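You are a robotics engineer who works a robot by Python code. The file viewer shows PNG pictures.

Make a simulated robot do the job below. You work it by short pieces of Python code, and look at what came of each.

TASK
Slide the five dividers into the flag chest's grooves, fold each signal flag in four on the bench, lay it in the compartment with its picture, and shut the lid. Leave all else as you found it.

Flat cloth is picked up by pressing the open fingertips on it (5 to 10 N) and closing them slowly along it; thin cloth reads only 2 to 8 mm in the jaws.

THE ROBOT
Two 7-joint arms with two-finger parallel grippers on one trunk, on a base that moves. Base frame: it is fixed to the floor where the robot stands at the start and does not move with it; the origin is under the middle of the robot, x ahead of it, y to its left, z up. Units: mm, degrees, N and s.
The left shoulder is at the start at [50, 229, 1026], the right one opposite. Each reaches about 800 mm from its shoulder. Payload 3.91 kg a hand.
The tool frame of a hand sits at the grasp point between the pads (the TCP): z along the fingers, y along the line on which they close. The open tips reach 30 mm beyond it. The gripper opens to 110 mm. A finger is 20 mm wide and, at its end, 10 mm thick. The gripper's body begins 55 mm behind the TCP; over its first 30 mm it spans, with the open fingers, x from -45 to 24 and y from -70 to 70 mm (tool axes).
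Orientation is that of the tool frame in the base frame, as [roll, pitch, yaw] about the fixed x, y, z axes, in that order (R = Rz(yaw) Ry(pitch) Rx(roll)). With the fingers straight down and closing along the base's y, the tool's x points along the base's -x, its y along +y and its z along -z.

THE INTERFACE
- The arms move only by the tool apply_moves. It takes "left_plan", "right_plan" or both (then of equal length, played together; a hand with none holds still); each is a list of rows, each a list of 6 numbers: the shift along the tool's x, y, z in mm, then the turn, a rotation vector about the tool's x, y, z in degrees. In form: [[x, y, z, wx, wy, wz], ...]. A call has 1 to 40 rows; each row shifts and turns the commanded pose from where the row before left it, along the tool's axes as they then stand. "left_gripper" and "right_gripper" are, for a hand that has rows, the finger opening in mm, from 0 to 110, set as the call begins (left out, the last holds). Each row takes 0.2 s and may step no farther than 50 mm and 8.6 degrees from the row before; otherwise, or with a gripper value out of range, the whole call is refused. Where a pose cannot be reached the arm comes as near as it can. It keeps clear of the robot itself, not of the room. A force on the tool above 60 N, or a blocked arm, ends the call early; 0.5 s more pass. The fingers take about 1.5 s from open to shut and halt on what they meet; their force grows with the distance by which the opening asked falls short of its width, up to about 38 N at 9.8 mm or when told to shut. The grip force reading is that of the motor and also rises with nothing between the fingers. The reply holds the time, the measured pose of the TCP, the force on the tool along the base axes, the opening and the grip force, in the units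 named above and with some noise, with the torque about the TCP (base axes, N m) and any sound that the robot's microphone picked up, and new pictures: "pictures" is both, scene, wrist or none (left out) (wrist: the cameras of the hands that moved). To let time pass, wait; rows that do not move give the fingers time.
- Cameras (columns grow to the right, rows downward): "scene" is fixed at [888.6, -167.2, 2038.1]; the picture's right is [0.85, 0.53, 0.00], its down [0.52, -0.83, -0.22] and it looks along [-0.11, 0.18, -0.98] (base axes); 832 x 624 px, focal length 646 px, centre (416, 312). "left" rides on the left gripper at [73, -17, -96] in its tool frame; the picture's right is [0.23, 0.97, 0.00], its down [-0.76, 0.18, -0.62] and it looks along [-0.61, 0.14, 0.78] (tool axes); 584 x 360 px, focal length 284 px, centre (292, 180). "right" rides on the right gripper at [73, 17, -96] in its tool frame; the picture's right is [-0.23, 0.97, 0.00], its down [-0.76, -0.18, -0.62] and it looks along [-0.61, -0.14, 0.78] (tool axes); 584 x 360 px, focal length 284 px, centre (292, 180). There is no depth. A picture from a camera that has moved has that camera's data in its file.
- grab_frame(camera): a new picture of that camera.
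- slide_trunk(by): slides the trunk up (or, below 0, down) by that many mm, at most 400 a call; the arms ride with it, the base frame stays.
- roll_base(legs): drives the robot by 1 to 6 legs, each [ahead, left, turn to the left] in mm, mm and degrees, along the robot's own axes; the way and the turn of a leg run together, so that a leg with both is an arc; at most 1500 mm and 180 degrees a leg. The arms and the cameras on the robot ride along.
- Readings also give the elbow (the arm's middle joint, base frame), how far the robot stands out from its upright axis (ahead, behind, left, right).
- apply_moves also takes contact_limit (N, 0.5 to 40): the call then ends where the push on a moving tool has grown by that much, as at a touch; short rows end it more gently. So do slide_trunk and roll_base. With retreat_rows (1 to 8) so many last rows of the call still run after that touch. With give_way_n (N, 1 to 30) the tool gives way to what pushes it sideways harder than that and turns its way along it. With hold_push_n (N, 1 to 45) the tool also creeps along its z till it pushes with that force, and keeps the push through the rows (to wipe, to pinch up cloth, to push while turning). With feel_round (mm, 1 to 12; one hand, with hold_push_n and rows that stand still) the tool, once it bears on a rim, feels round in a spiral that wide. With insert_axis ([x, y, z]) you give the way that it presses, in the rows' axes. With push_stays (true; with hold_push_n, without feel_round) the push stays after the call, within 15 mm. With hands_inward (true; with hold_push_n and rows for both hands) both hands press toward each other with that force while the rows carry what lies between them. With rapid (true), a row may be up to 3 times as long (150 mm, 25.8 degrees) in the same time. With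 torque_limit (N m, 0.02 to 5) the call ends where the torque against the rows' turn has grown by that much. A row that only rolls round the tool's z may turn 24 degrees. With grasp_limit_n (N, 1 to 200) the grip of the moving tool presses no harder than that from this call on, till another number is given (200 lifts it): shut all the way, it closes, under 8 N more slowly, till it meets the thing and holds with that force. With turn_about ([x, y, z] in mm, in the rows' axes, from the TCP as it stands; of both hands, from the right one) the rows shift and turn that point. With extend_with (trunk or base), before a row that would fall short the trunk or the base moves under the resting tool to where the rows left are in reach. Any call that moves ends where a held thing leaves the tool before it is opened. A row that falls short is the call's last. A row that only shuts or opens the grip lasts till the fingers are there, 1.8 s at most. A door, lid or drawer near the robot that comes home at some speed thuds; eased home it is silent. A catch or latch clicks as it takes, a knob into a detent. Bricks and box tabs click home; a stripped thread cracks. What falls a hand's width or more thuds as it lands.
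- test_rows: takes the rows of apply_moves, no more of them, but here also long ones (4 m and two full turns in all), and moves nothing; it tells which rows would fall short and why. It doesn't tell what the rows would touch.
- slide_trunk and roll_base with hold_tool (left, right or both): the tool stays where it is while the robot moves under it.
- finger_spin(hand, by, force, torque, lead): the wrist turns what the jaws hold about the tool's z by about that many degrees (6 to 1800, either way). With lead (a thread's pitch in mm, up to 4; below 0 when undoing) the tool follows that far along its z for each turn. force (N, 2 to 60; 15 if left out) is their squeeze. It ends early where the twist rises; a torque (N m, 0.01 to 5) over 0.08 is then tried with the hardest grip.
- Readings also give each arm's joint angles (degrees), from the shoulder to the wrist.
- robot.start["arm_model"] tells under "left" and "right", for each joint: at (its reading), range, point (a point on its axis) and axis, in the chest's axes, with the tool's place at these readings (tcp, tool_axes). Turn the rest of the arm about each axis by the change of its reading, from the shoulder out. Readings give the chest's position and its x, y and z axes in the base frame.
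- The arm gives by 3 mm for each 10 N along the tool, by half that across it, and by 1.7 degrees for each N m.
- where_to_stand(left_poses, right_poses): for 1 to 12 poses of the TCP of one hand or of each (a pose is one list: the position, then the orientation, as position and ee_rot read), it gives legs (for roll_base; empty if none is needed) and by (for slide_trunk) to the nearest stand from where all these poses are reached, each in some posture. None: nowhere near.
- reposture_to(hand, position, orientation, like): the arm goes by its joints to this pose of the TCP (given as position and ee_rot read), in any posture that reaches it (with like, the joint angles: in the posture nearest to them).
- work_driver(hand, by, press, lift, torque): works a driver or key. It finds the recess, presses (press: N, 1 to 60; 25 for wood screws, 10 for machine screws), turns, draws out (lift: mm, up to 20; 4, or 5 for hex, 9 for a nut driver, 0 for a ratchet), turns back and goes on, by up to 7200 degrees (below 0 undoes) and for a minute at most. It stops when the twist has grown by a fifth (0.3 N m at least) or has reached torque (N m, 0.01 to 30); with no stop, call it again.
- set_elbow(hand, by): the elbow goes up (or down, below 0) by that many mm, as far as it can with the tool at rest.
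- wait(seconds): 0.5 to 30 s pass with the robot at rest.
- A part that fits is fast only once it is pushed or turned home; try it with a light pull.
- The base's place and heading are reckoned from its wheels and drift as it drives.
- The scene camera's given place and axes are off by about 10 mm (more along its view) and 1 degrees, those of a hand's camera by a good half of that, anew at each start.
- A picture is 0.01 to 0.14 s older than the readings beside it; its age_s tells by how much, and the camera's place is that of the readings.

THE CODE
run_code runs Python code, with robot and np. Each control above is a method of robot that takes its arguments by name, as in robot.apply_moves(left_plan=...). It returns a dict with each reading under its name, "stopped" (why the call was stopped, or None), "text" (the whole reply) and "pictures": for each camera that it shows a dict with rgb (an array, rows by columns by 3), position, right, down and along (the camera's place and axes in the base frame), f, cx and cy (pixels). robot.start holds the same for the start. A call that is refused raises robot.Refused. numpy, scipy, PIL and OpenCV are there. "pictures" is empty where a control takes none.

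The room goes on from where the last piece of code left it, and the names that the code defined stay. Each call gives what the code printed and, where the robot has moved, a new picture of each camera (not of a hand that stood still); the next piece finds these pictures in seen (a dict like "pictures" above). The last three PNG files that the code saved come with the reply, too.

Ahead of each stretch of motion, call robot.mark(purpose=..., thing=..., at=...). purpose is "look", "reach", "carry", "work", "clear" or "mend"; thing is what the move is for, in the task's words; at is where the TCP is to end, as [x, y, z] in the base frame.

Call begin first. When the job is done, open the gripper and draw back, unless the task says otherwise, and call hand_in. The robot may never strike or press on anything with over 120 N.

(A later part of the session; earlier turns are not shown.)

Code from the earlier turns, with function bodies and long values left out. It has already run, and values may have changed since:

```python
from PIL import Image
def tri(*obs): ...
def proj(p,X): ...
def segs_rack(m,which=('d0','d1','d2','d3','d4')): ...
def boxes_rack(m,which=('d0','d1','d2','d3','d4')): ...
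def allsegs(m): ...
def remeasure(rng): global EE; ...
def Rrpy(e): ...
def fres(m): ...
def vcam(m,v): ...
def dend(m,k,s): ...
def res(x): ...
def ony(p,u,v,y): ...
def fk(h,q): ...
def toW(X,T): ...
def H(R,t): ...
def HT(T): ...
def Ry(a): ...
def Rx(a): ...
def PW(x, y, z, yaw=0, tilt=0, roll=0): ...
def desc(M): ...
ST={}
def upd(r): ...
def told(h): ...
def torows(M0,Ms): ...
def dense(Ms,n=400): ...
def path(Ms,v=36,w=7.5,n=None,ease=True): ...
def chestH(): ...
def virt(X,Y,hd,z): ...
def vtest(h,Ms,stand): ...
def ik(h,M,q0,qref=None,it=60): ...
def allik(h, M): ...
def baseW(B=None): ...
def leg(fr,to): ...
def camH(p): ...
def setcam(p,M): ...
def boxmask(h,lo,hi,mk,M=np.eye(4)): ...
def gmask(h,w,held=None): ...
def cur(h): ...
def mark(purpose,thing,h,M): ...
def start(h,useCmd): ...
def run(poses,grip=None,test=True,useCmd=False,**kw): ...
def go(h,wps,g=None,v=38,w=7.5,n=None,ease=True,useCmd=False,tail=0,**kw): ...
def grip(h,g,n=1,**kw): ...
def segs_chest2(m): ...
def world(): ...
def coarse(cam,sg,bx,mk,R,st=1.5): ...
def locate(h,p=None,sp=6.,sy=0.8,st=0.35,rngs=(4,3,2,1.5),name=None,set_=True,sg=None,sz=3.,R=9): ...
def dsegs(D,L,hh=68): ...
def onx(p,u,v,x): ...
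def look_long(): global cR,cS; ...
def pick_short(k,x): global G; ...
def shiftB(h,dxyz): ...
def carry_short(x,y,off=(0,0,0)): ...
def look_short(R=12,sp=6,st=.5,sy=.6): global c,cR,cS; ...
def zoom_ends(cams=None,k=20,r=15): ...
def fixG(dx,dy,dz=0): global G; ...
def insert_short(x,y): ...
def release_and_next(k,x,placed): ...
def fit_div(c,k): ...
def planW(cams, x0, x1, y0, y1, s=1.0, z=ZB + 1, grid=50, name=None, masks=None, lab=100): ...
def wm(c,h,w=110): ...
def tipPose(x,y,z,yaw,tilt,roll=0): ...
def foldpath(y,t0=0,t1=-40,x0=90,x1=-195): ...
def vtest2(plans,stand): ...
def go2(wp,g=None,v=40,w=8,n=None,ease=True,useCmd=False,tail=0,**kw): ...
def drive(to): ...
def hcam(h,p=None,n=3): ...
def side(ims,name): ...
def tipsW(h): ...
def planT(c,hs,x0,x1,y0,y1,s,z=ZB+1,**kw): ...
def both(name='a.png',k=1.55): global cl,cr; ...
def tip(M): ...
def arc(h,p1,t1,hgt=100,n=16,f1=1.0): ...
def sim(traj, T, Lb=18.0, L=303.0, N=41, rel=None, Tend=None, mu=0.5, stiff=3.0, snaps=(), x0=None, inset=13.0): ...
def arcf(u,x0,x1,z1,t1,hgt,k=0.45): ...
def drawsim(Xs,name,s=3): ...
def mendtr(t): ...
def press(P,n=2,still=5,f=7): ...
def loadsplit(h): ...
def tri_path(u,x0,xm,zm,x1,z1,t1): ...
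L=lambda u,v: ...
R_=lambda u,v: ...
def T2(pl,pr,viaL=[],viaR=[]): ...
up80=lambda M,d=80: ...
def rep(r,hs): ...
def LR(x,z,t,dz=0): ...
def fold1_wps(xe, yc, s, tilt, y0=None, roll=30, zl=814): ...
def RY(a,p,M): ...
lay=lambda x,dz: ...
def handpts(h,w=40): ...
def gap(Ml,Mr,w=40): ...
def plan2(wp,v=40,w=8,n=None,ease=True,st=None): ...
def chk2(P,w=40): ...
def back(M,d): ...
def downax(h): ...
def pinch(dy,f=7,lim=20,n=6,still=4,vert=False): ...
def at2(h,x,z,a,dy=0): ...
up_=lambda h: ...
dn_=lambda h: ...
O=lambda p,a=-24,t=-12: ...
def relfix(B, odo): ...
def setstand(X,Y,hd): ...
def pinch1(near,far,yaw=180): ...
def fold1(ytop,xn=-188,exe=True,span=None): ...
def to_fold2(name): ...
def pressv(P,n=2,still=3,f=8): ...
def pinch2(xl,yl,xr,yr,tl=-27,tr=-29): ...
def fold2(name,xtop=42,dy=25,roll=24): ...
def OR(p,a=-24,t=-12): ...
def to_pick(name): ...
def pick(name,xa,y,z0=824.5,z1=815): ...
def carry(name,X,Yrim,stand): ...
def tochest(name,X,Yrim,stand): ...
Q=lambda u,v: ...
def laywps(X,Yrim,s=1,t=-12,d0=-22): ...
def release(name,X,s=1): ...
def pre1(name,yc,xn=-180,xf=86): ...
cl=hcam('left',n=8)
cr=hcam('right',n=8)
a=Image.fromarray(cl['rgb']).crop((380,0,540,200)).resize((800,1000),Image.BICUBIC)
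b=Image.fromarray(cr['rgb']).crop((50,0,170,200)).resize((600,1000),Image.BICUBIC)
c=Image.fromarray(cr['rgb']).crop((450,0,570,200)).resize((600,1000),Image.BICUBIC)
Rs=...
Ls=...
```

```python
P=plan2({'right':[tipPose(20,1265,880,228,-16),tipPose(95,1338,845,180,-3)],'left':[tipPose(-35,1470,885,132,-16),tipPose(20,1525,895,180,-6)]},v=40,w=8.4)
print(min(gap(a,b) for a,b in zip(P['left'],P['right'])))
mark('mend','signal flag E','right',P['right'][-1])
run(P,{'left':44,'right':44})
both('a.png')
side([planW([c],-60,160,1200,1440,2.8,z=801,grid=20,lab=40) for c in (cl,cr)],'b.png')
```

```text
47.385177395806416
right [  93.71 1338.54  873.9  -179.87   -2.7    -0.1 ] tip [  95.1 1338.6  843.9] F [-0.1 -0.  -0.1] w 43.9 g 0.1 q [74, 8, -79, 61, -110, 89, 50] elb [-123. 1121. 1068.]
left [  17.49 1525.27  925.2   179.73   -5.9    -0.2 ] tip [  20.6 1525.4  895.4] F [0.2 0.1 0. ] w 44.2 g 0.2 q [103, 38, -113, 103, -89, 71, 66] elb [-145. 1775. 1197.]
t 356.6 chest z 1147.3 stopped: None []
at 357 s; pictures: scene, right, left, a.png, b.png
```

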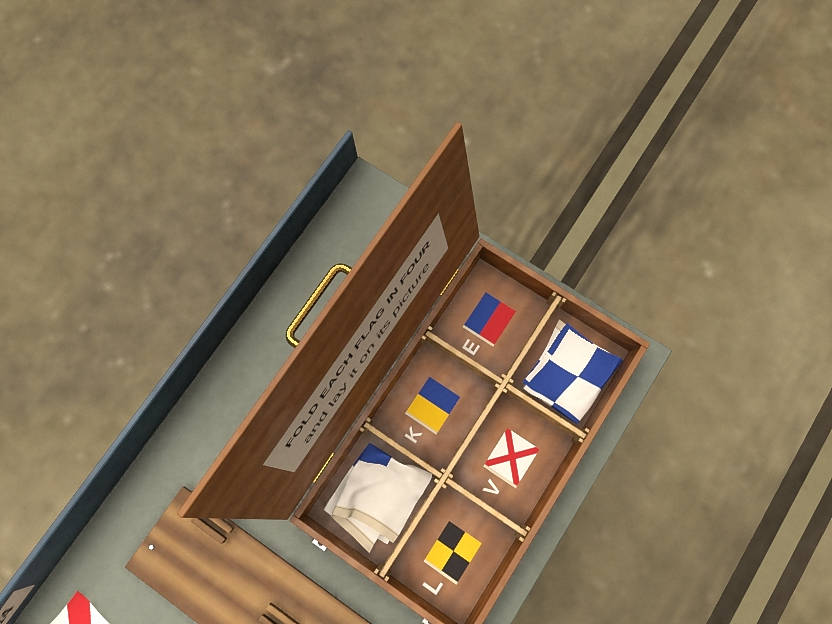

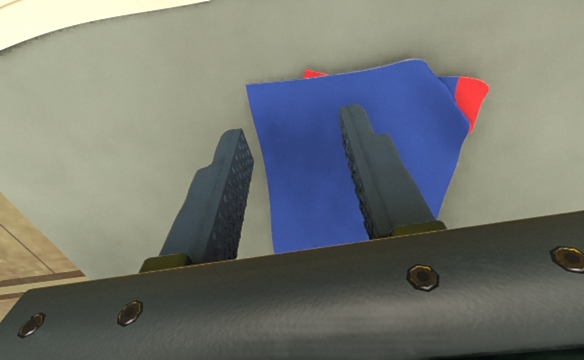

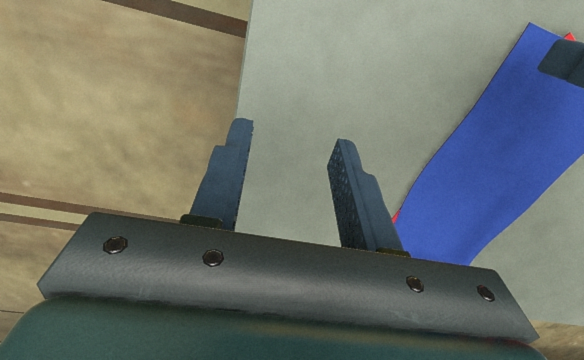

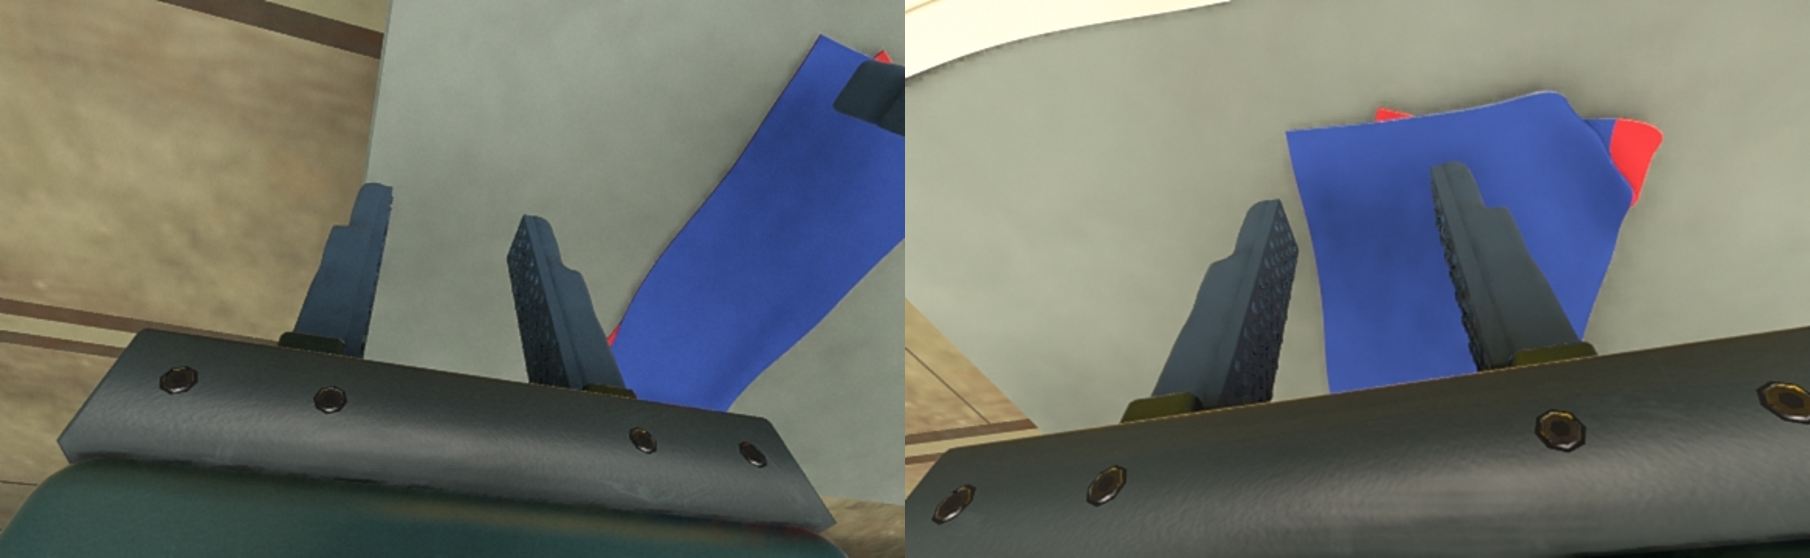

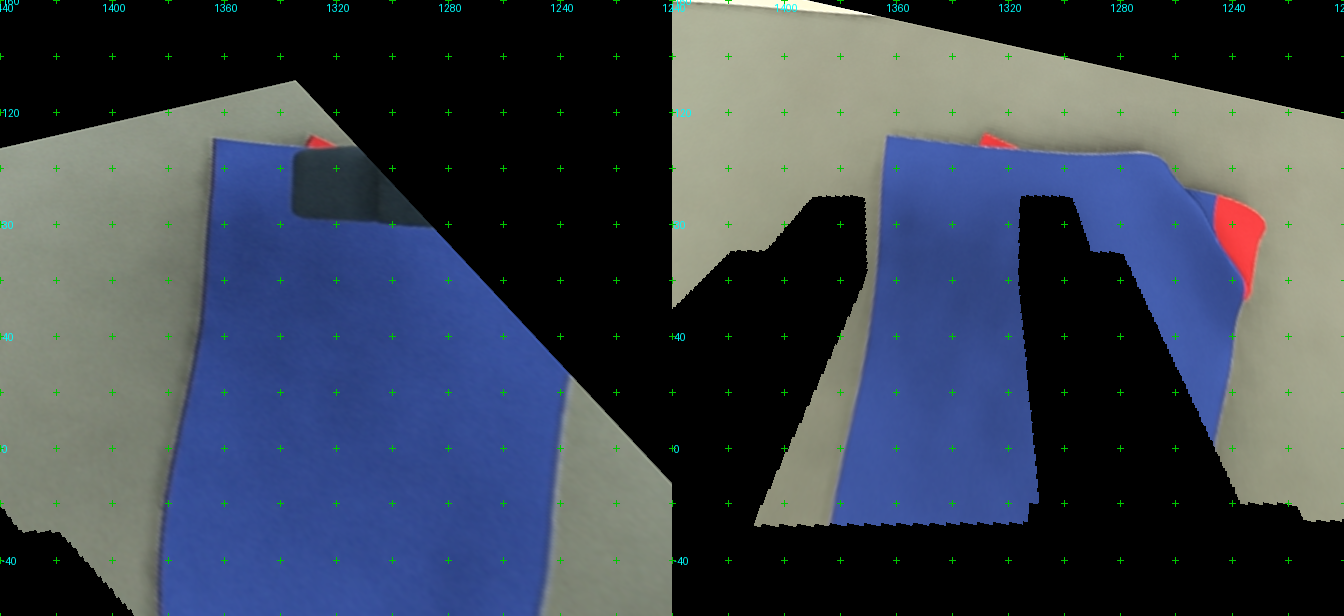

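```python
P={'right':tipPose(95,1342,806,180,-3)}
mark('mend','signal flag E','right',P['right'])
go('right',[tipPose(95,1342,812,180,-3)],g=34,v=20)
press(P,n=2,still=3)
pinch({'right':14},n=5,still=5)
both('a.png')
```

```text
right [  92.77 1341.23  841.3  -179.87   -3.3     0.1 ] tip [  94.5 1341.2  811.3] F [0.1 0.3 0. ] w 33.7 g 0.1 q [72, 7, -80, 59, -112, 85, 50] elb [-127. 1127. 1054.]
t 357.6 chest z 1147.3 stopped: None []
right [  94.15 1342.06  837.2   179.53   -3.      0.2 ] tip [  95.7 1341.9  807.2] F [-0.5 -0.5  6. ] w 33.7 g 0.6 q [72, 6, -81, 58, -112, 84, 49] elb [-127. 1131. 1052.]
t 358.9 chest z 1147.2 stopped: None []
right [  94.93 1327.8   837.1   179.83   -3.      0.1 ] tip [  96.5 1327.7  807.1] F [-1.2 -1.4  7.2] w 0.0 g 27.4 q [71, 8, -80, 60, -112, 84, 48] elb [-129. 1118. 1052.]
t 361.1 chest z 1147.2 stopped: None []
at 361 s; pictures: scene, right, a.png
```

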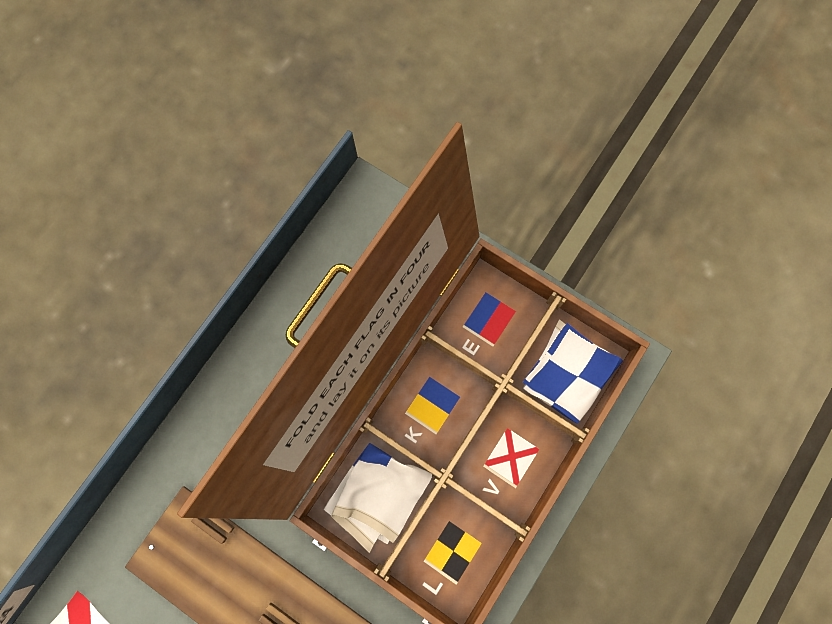

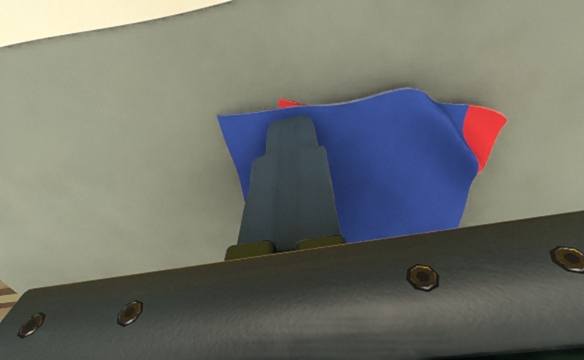

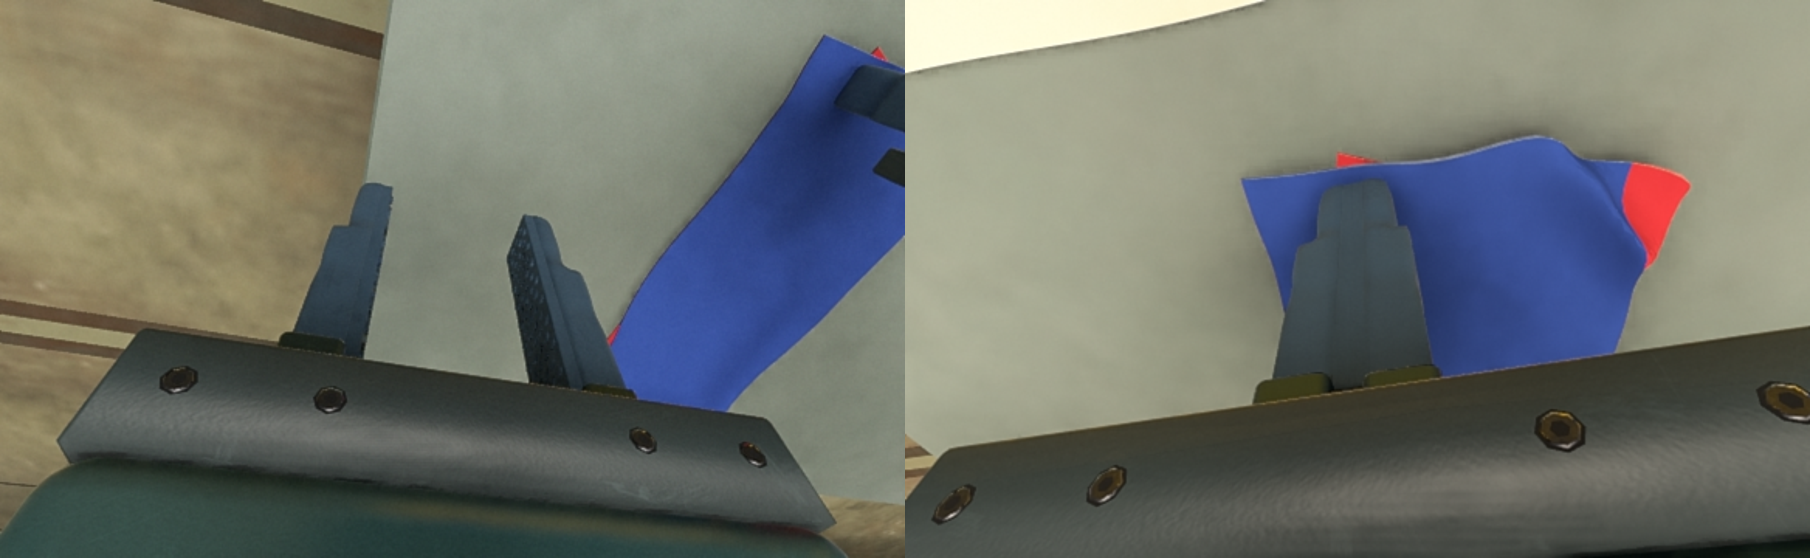

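```python
Pm=tipPose(95,1341,806,180,-3,1.8)
mark('mend','signal flag E','right',Pm)
run({'right':[tipPose(96,1330,812,180,-3,.5),tipPose(95,1336,813,180,-3,1.2),tipPose(95,1341,812,180,-3,1.8)]},{'right':36})
press({'right':Pm},n=2,still=4,f=9)
print(loadsplit('right'))
both('a.png')
```

```text
right [  92.68 1343.04  839.4  -179.97   -2.9     2.  ] tip [  94.2 1342.   809.5] F [-0.   0.1  0.1] w 36.0 g 0.1 q [72, 5, -81, 58, -112, 86, 50] elb [-126. 1135. 1055.]
t 362.1 chest z 1147.3 stopped: None []
right [  93.32 1342.84  836.7  -179.97   -2.9     1.7 ] tip [  94.8 1341.9  806.8] F [-2.3 -0.7  8.2] w 36.0 g 0.1 q [72, 5, -81, 57, -112, 85, 49] elb [-127. 1135. 1054.]
t 363.4 chest z 1147.3 stopped: None []
right load acts at tool y -5.3 F [-1.9   0.92 -8.28]
-5.255486671572637
at 363 s; pictures: scene, right, a.png
```

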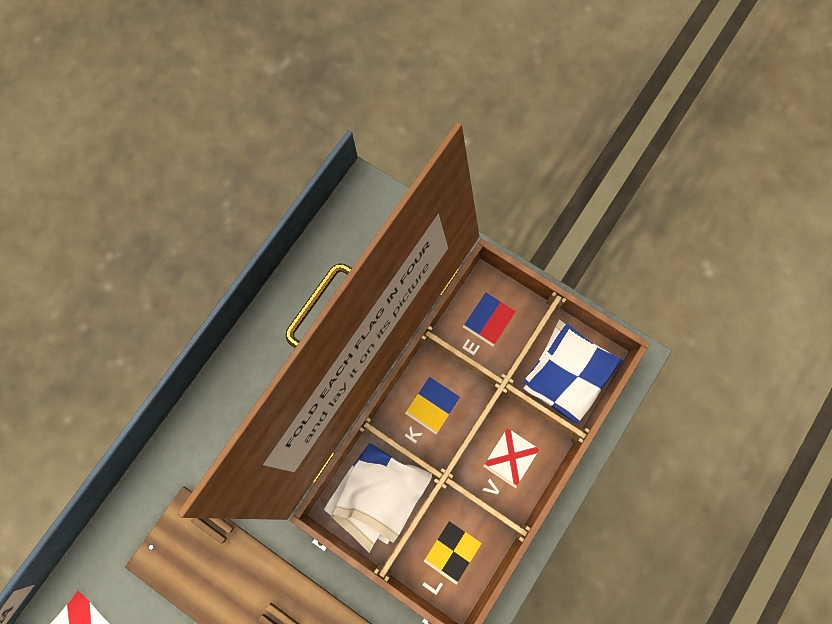

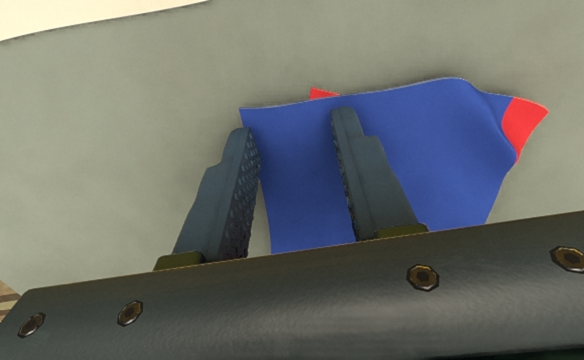

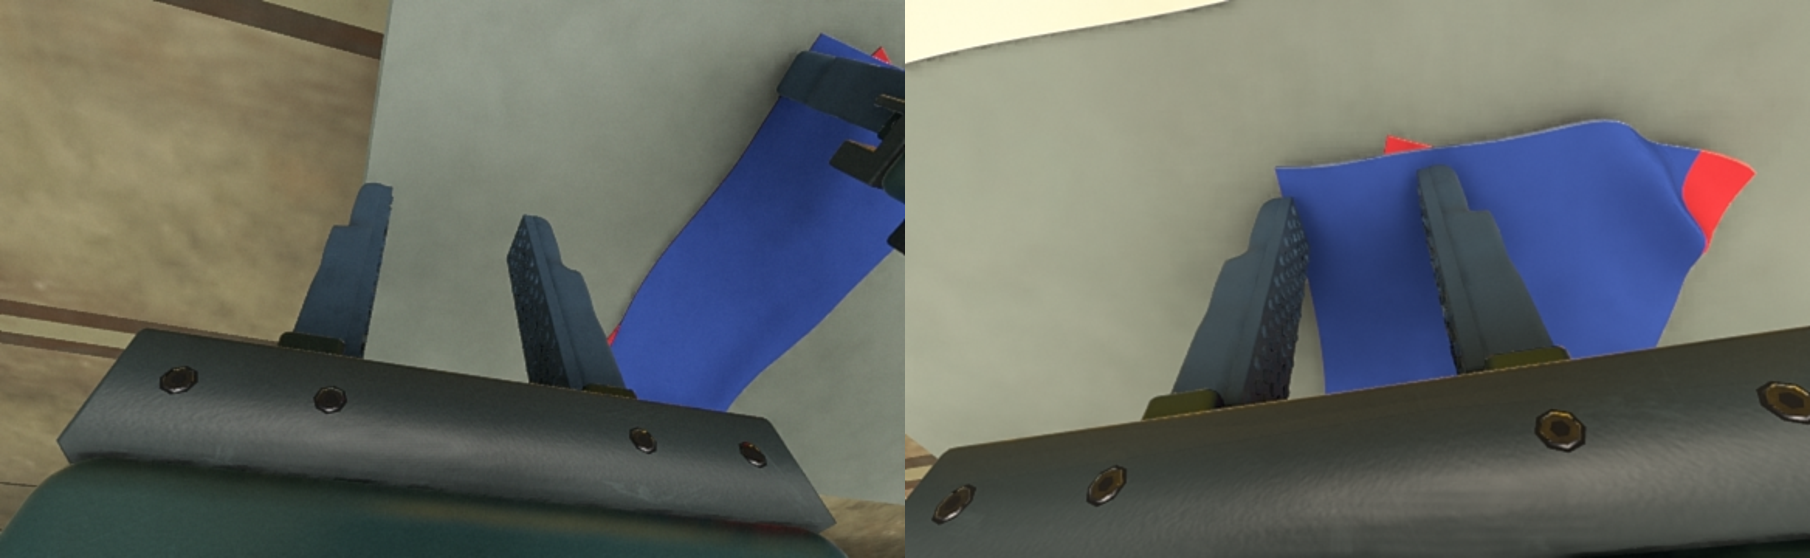

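```python
pinch({'right':12},n=5,still=4,f=9)
both('a.png')
```

```text
right [  94.02 1330.9   837.2  -179.97   -3.      1.3 ] tip [  95.6 1330.2  807.2] F [-0.3  0.8  9.5] w 1.7 g 38.0 q [72, 7, -81, 59, -112, 85, 49] elb [-128. 1124. 1053.]
t 365.4 chest z 1147.4 stopped: None []
at 365 s; pictures: scene, right, a.png
```

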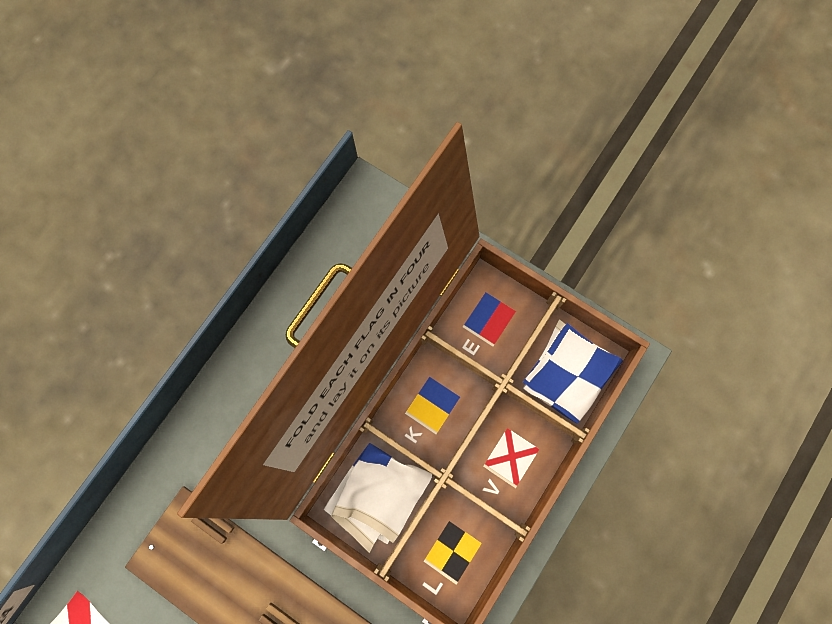

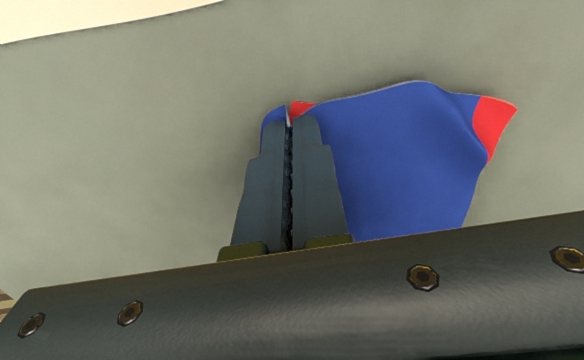

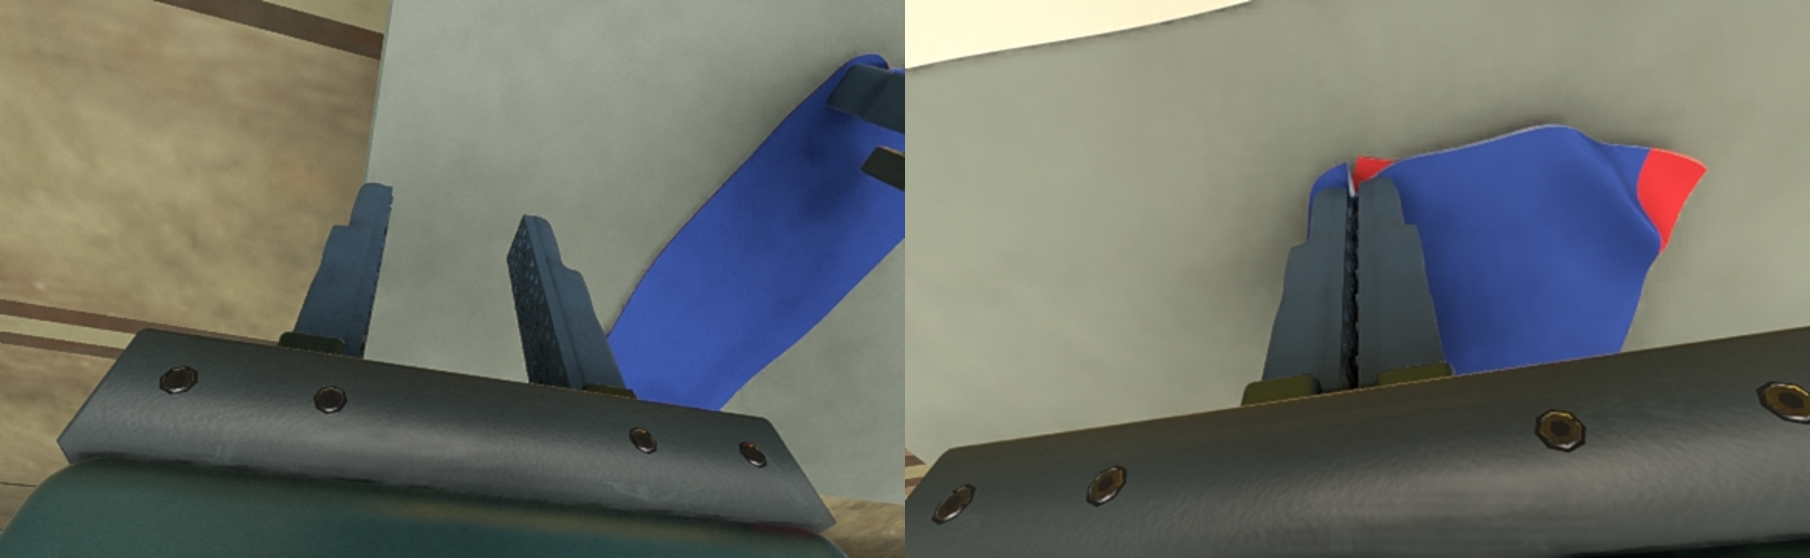

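```python
P=plan2({'right':[tipPose(95,1305,865,180,-3),tipPose(95,1235,900,180,-3),tipPose(92,1170,868,180,-4),tipPose(88,1132,825,180,-4)],'left':[tipPose(50,1450,895,180,-6),tipPose(92,1312,868,180,-8)]},v=28)
print([int(gap(a,b)) for a,b in zip(P['left'],P['right'])])
mark('mend','signal flag E','right',P['right'][-1])
run(P,{'left':40})
both('a.png')
side([planW([c],-220,160,1080,1440,2,z=801,grid=20,lab=40) for c in (cl,cr)],'b.png')
```

```text
[44, 36, 31, 31, 33, 38, 43, 45, 46, 45, 42, 40]
right [  84.91 1130.41  850.7  -179.97   -4.1     0.1 ] tip [  87.1 1130.4  820.8] F [-0.   0.2  0.1] w 2.0 g 19.5 q [70, 37, -77, 76, -108, 83, 36] elb [-184.  974. 1063.]
left [  89.58 1311.7   896.9  -179.87   -7.7     0.1 ] tip [  93.6 1311.7  867.2] F [0.2 0.2 0.2] w 40.1 g 0.0 q [92, -3, -107, 57, -86, 73, 63] elb [ -95. 1558. 1151.]
t 368.3 chest z 1147.4 stopped: None []
at 368 s; pictures: scene, right, left, a.png, b.png
```

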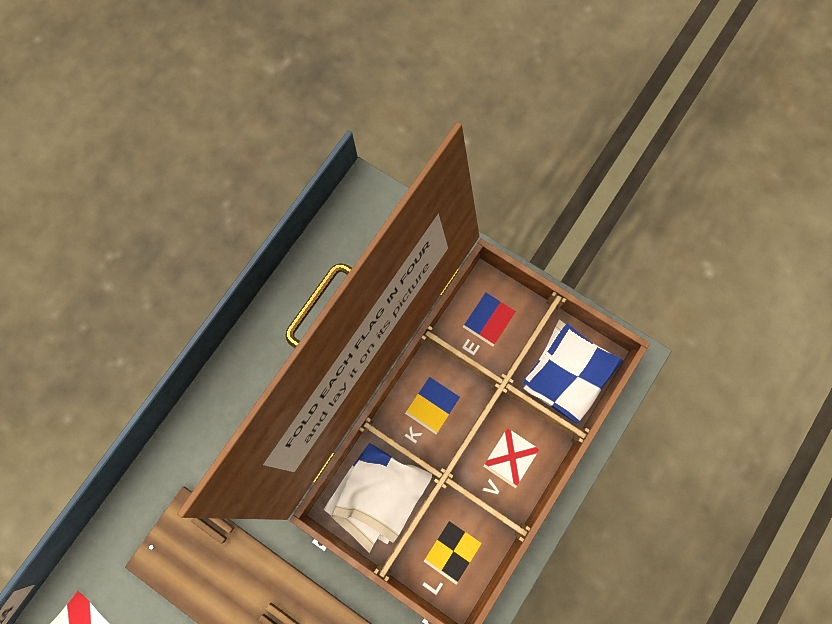

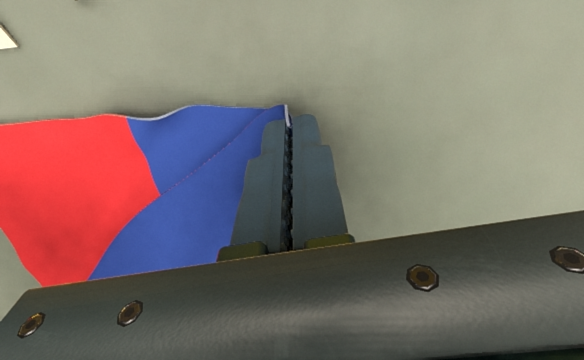

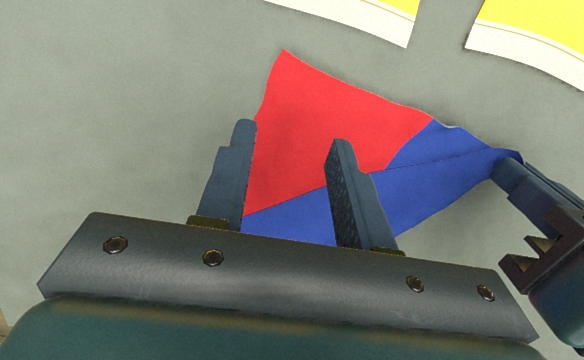

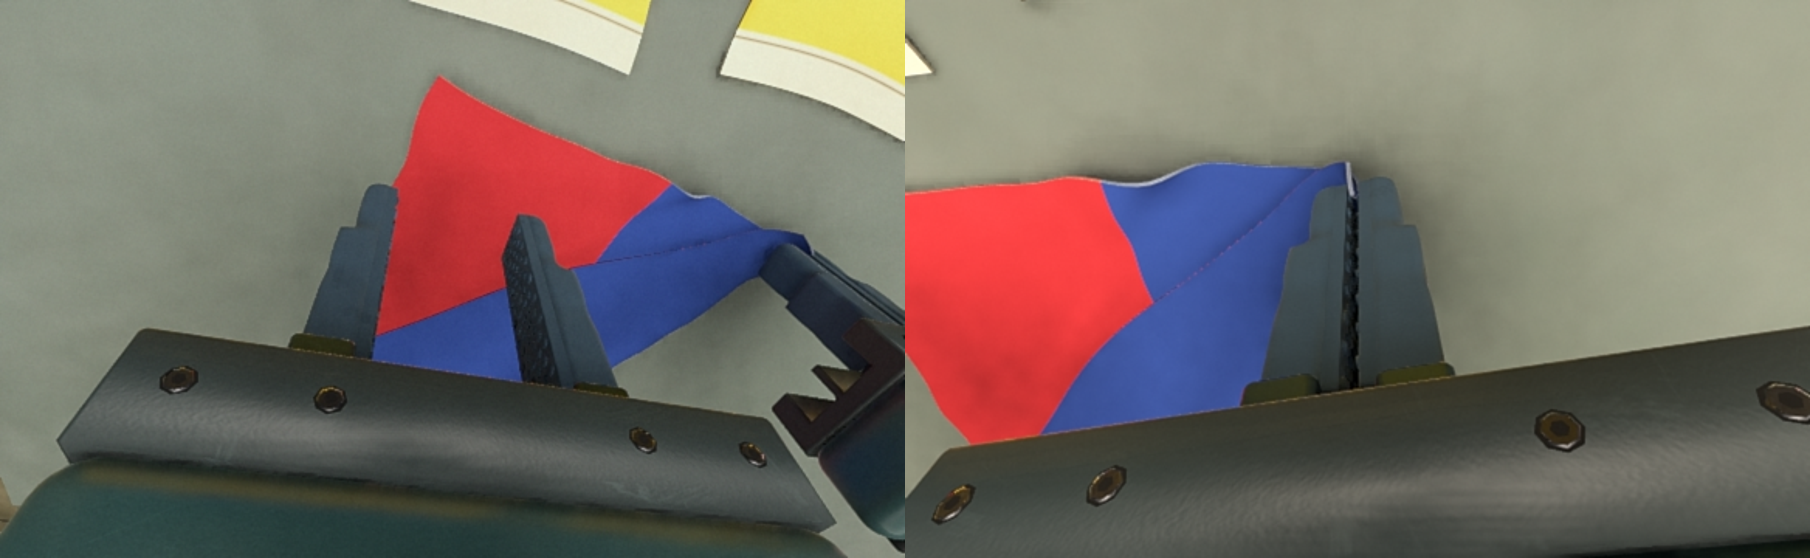

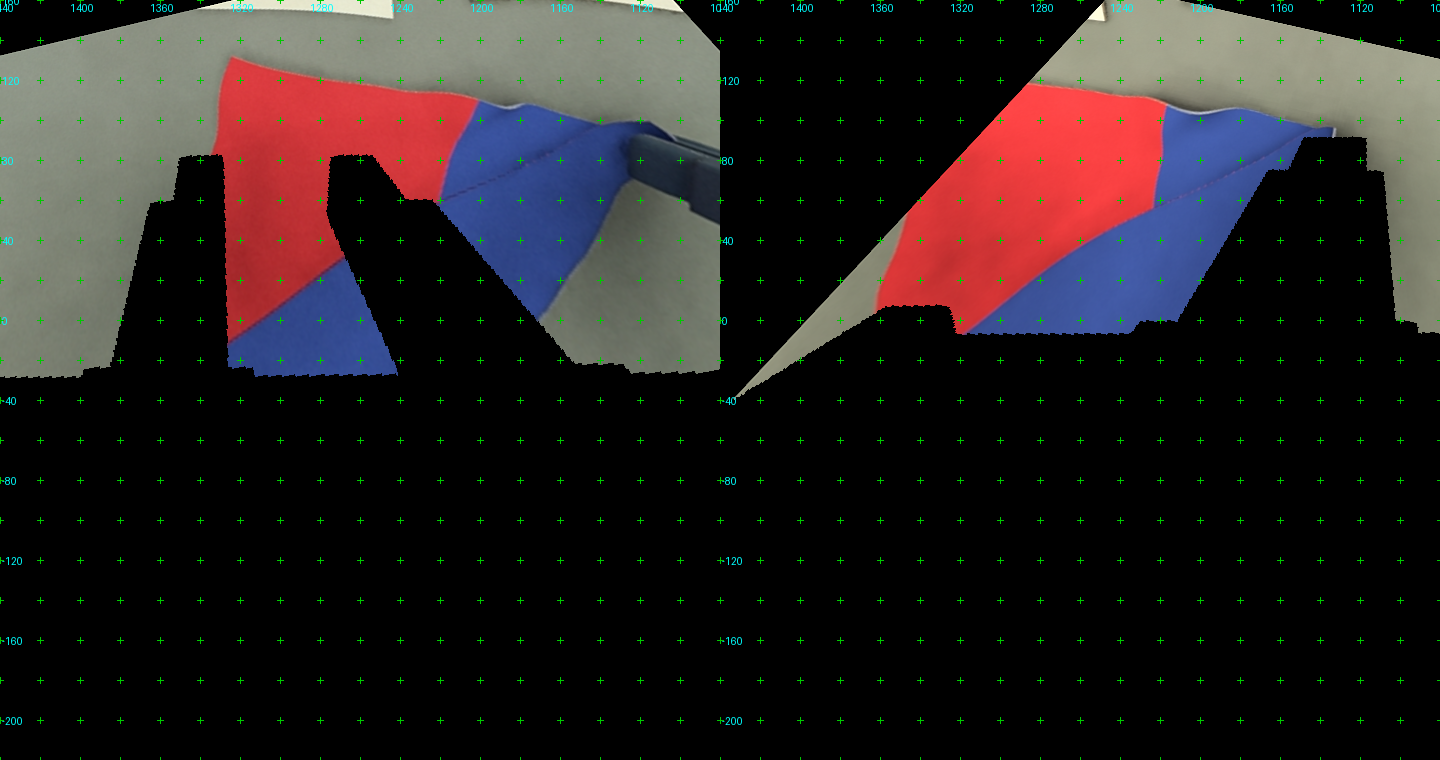

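```python
def split(h):
    M=told(h);F=M[:3,:3].T@np.array(ST[h+'_wrist_force']);T=M[:3,:3].T@np.array(ST[h+'_wrist_torque'])*1000
    return (T[0]+30*F[1])/F[2]
P={'left':tipPose(110,1306,804,178,-5)}
mark('mend','signal flag E','left',P['left'])
go('left',[tipPose(108,1306,830,178,-5),tipPose(110,1306,810,178,-5)],g=38,v=26)
press(P,n=2,still=4,f=9)
print(split('left'))
if abs(split('left'))<12: pinch({'left':9},n=5,still=4,f=9)
both('a.png')
```

```text
left [ 107.27 1306.24  839.8   178.03   -5.2    -0.3 ] tip [ 110.  1306.3  809.9] F [-0.   0.1  0.2] w 37.1 g 0.0 q [83, -10, -108, 39, -85, 71, 51] elb [-106. 1520. 1106.]
t 369.5 chest z 1147.4 stopped: None []
left [ 108.16 1305.78  833.6   178.03   -4.8    -0.1 ] tip [ 110.7 1305.7  803.7] F [-0.6  1.3  8.3] w 37.1 g 0.0 q [82, -11, -108, 36, -85, 71, 49] elb [-109. 1515. 1101.]
t 370.9 chest z 1147.2 stopped: None []
-7.987901289796198
left [ 107.99 1296.73  833.6   178.03   -5.3     0.3 ] tip [ 110.8 1296.5  803.7] F [0.2 0.3 9.5] w 2.4 g 19.8 q [82, -13, -108, 34, -85, 71, 49] elb [-111. 1506. 1099.]
t 373.3 chest z 1147.3 stopped: None []
at 373 s; pictures: scene, left, a.png
```

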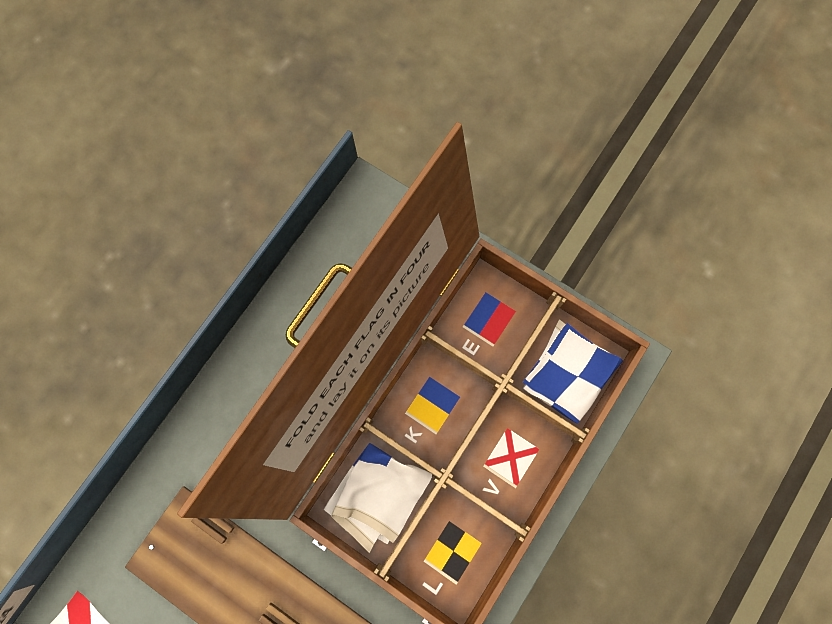

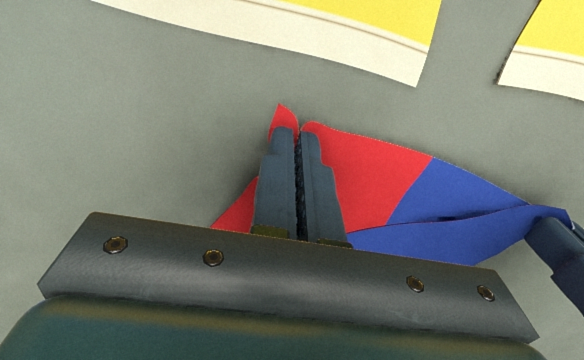

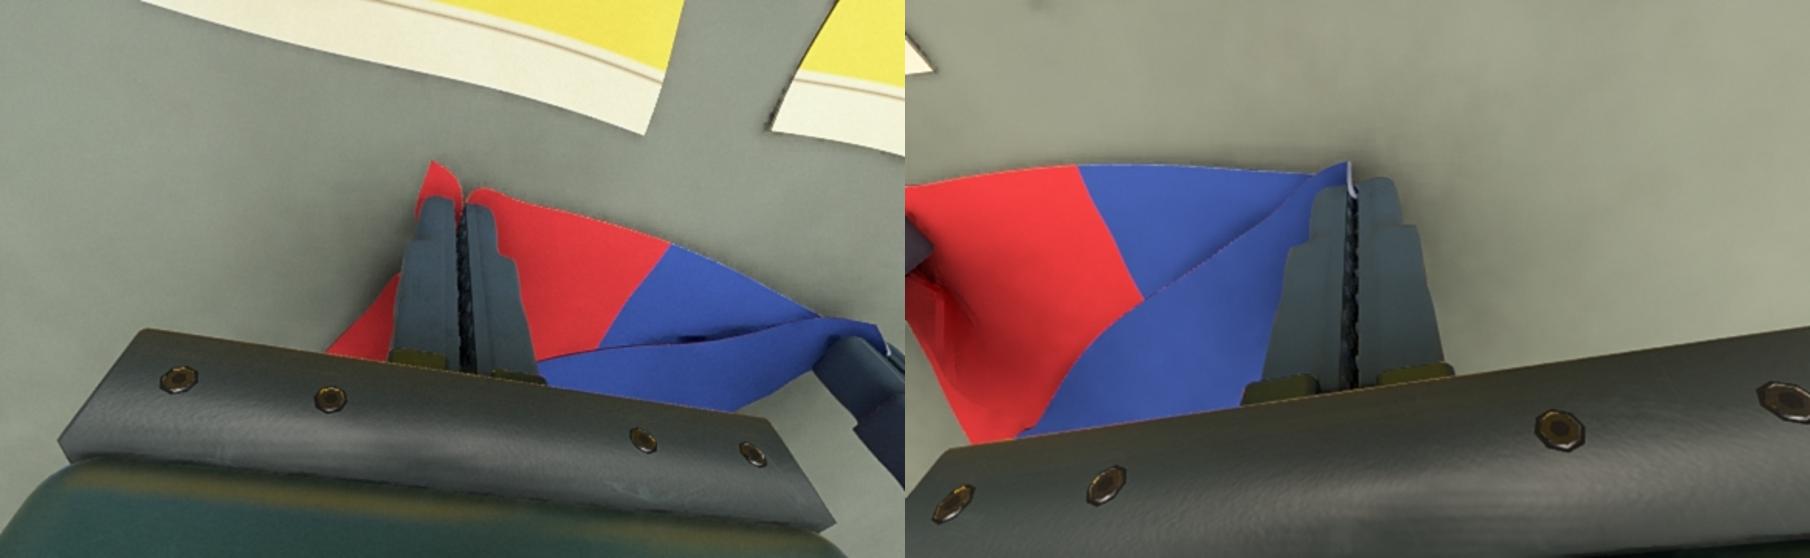

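```python
def LR(x,y,z,t,dz=6): return tipPose(x,y+83,z,180,t),tipPose(x,y-83,z+dz,180,t)
W_=[LR(85,1228,880,-5,10),LR(-30,1290,1030,-5),LR(-150,1350,1100,-2),LR(-208,1372,1108,0)]
mark('mend','signal flag E','left',W_[-1][0])
r=go2({'left':[w[0] for w in W_],'right':[w[1] for w in W_]},v=34,tail=3)
both('a.png')
```

```text
left [-206.92 1454.48 1135.6   179.93    0.3    -0.2 ] tip [-207.1 1454.6 1105.6] F [ 0.  -0.1  0.1] w 2.0 g 17.4 q [124, 33, -83, 128, -51, 92, 99] elb [-174. 1751. 1301.]
right [-207.   1290.64 1143.4  -179.87    0.1     0.1 ] tip [-207.1 1290.6 1113.4] F [-0.   0.1  0.2] w 2.0 g 19.6 q [116, 32, -74, 125, -54, 100, 97] elb [-185.  997. 1273.]
t 377.2 chest z 1147.0 stopped: None []
at 377 s; pictures: scene, right, left, a.png
```

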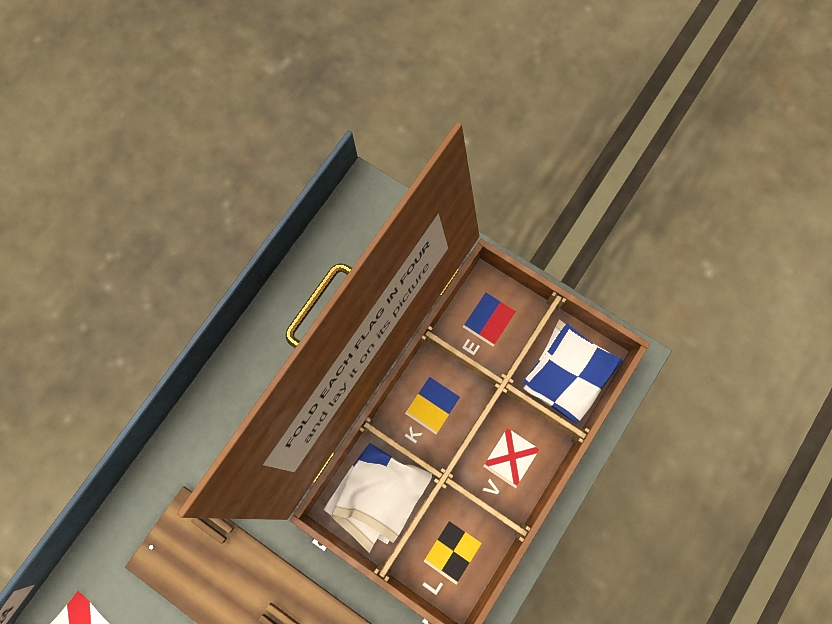

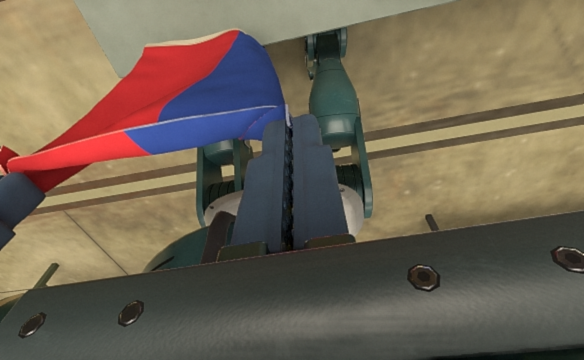

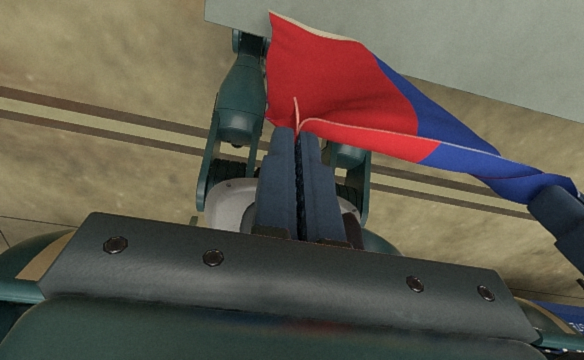

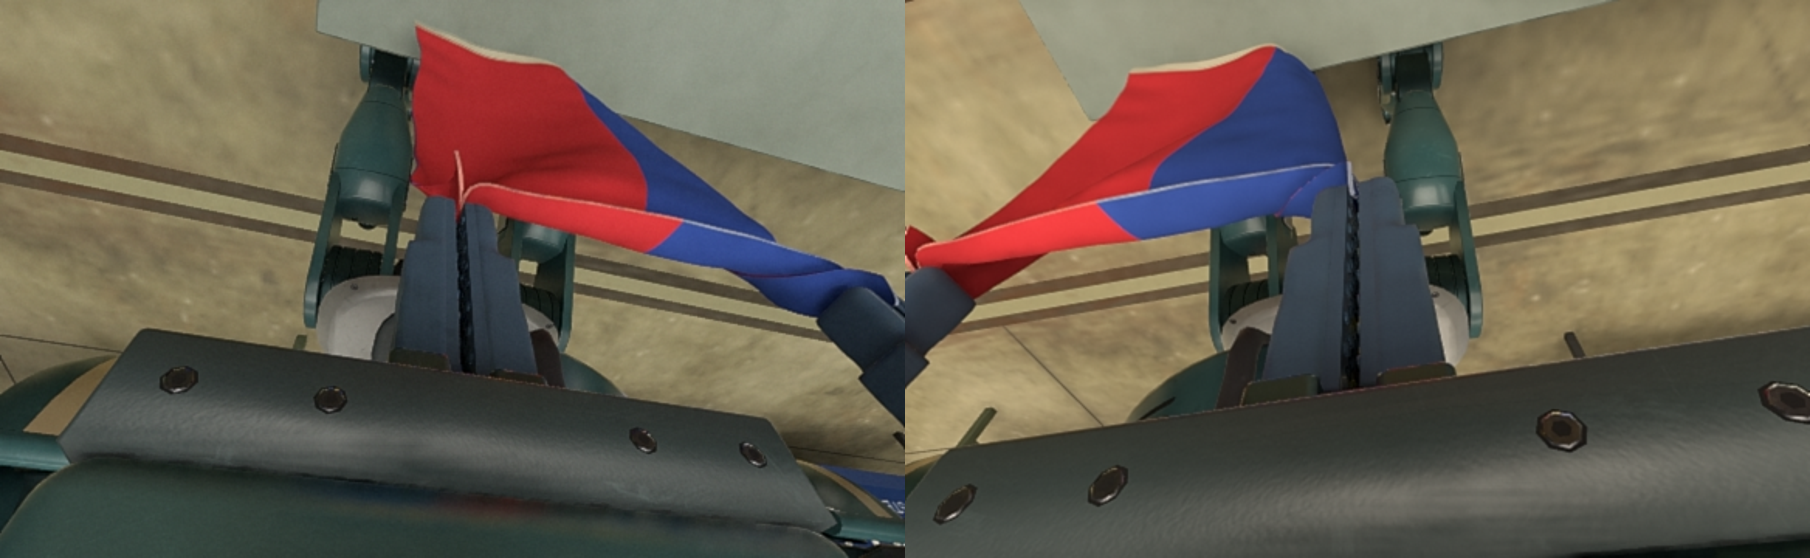

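```python
cl=hcam('left',n=6);cr=hcam('right',n=6)
print('corner',tri((cl,269,13),(cr,146,46)),'mid',tri((cl,373,52),(cr,239,31)),'topmid',tri((cl,441,142),(cr,124,130)),'bend',tri((cl,418,125),(cr,160,116)))
a=Image.fromarray(cl['rgb']).crop((240,0,584,230)).resize((1032,690),Image.BICUBIC)
b=Image.fromarray(cr['rgb']).crop((0,0,330,230)).resize((990,690),Image.BICUBIC)
side([a,b],'a.png')
for p in ([-220,1240,825],[-300,1300,825],[-330,1370,825],[-300,1440,825]): print(p,proj(cl,np.array(p,float)),proj(cr,np.array(p,float)))
```

```text
corner (array([-192.93, 1485.93,  824.16]), [1.3, 1.3]) mid (array([-197.77, 1351.59,  863.52]), [2.0, 2.0]) topmid (array([-189.92, 1374.42, 1102.06]), [1.0, 1.0]) bend (array([-197.57, 1372.  , 1069.4 ]), [2.0, 2.0])
[-220, 1240, 825] [432.85  77.66] [333.09  24.08]
[-300, 1300, 825] [372.09 118.15] [299.55  93.9 ]
[-330, 1370, 825] [324.38 125.66] [259.6  121.62]
[-300, 1440, 825] [286.23  98.97] [210.14 113.34]
at 380 s; pictures: none, as the robot has not moved
```

```python
cl=hcam('left',n=3);cr=hcam('right',n=3)
a=Image.fromarray(cl['rgb']).crop((240,0,584,230)).resize((963,644),Image.BICUBIC)
b=Image.fromarray(cr['rgb']).crop((0,0,330,230)).resize((924,644),Image.BICUBIC)
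side([a,b],'d.png')
```

```text
at 380 s; pictures: d.png
```

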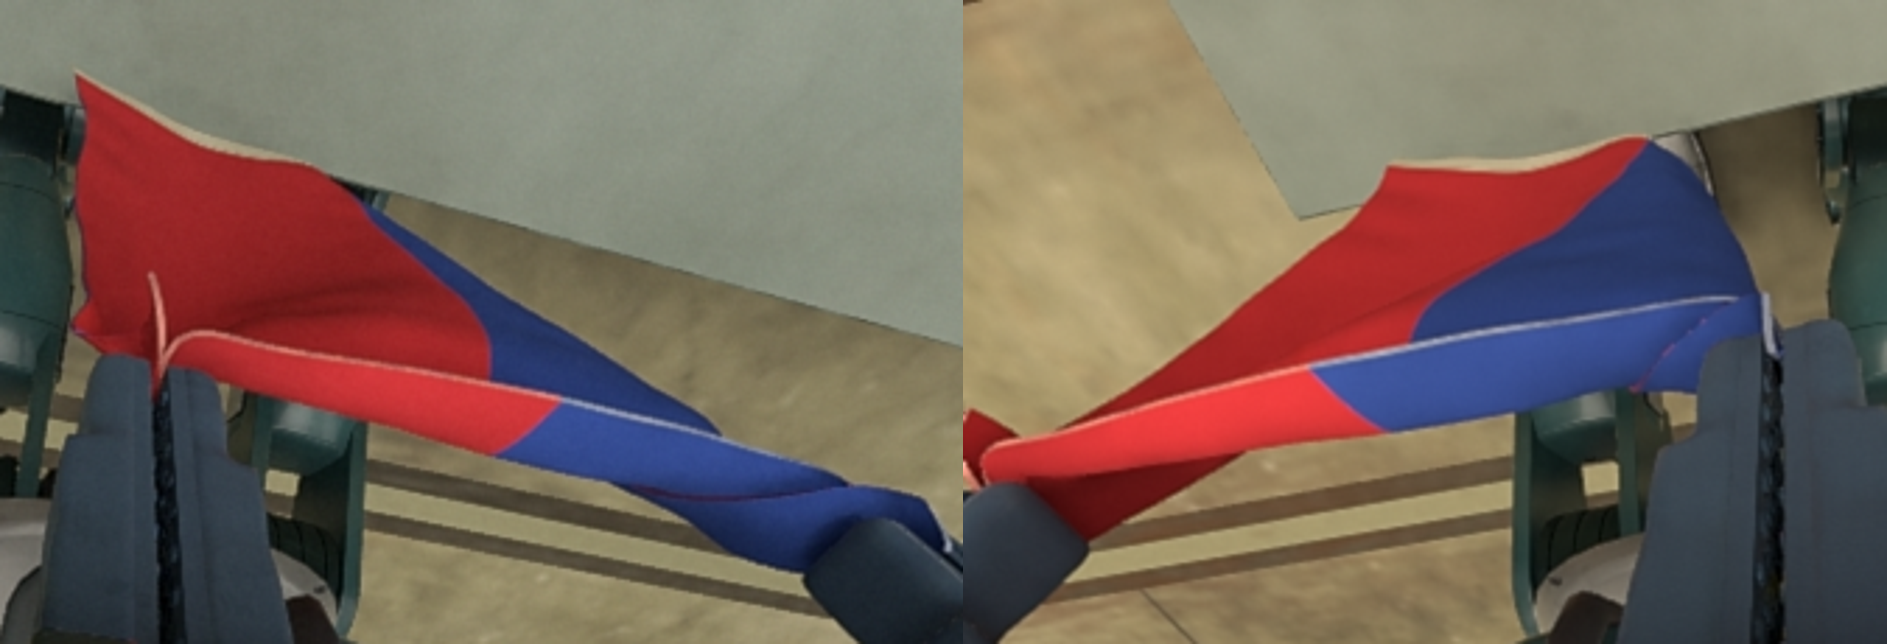

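```python
Rp=tipPose(-205,1280,1108,270,-28)
Ms=path([cur('right'),tipPose(-206,1282,1110,225,-14),Rp],w=8.4)
print([int(gap(cur('left'),m,4)) for m in Ms])
mark('mend','signal flag E','right',Rp)
run({'right':Ms+[Ms[-1]]*2})
both('a.png')
```

```text
[24, 25, 27, 32, 38, 46, 52, 48, 48, 53, 59, 65, 68]
right [-204.73 1265.79 1134.5   -90.57  -28.1    -0.1 ] tip [-204.6 1279.9 1108. ] F [ 0.3  2.2 -0.1] w 2.0 g 19.9 q [88, 51, -48, 136, -60, 90, 0] elb [-224.  916. 1153.]
t 382.9 chest z 1146.6 stopped: None []
at 383 s; pictures: scene, right, a.png
```

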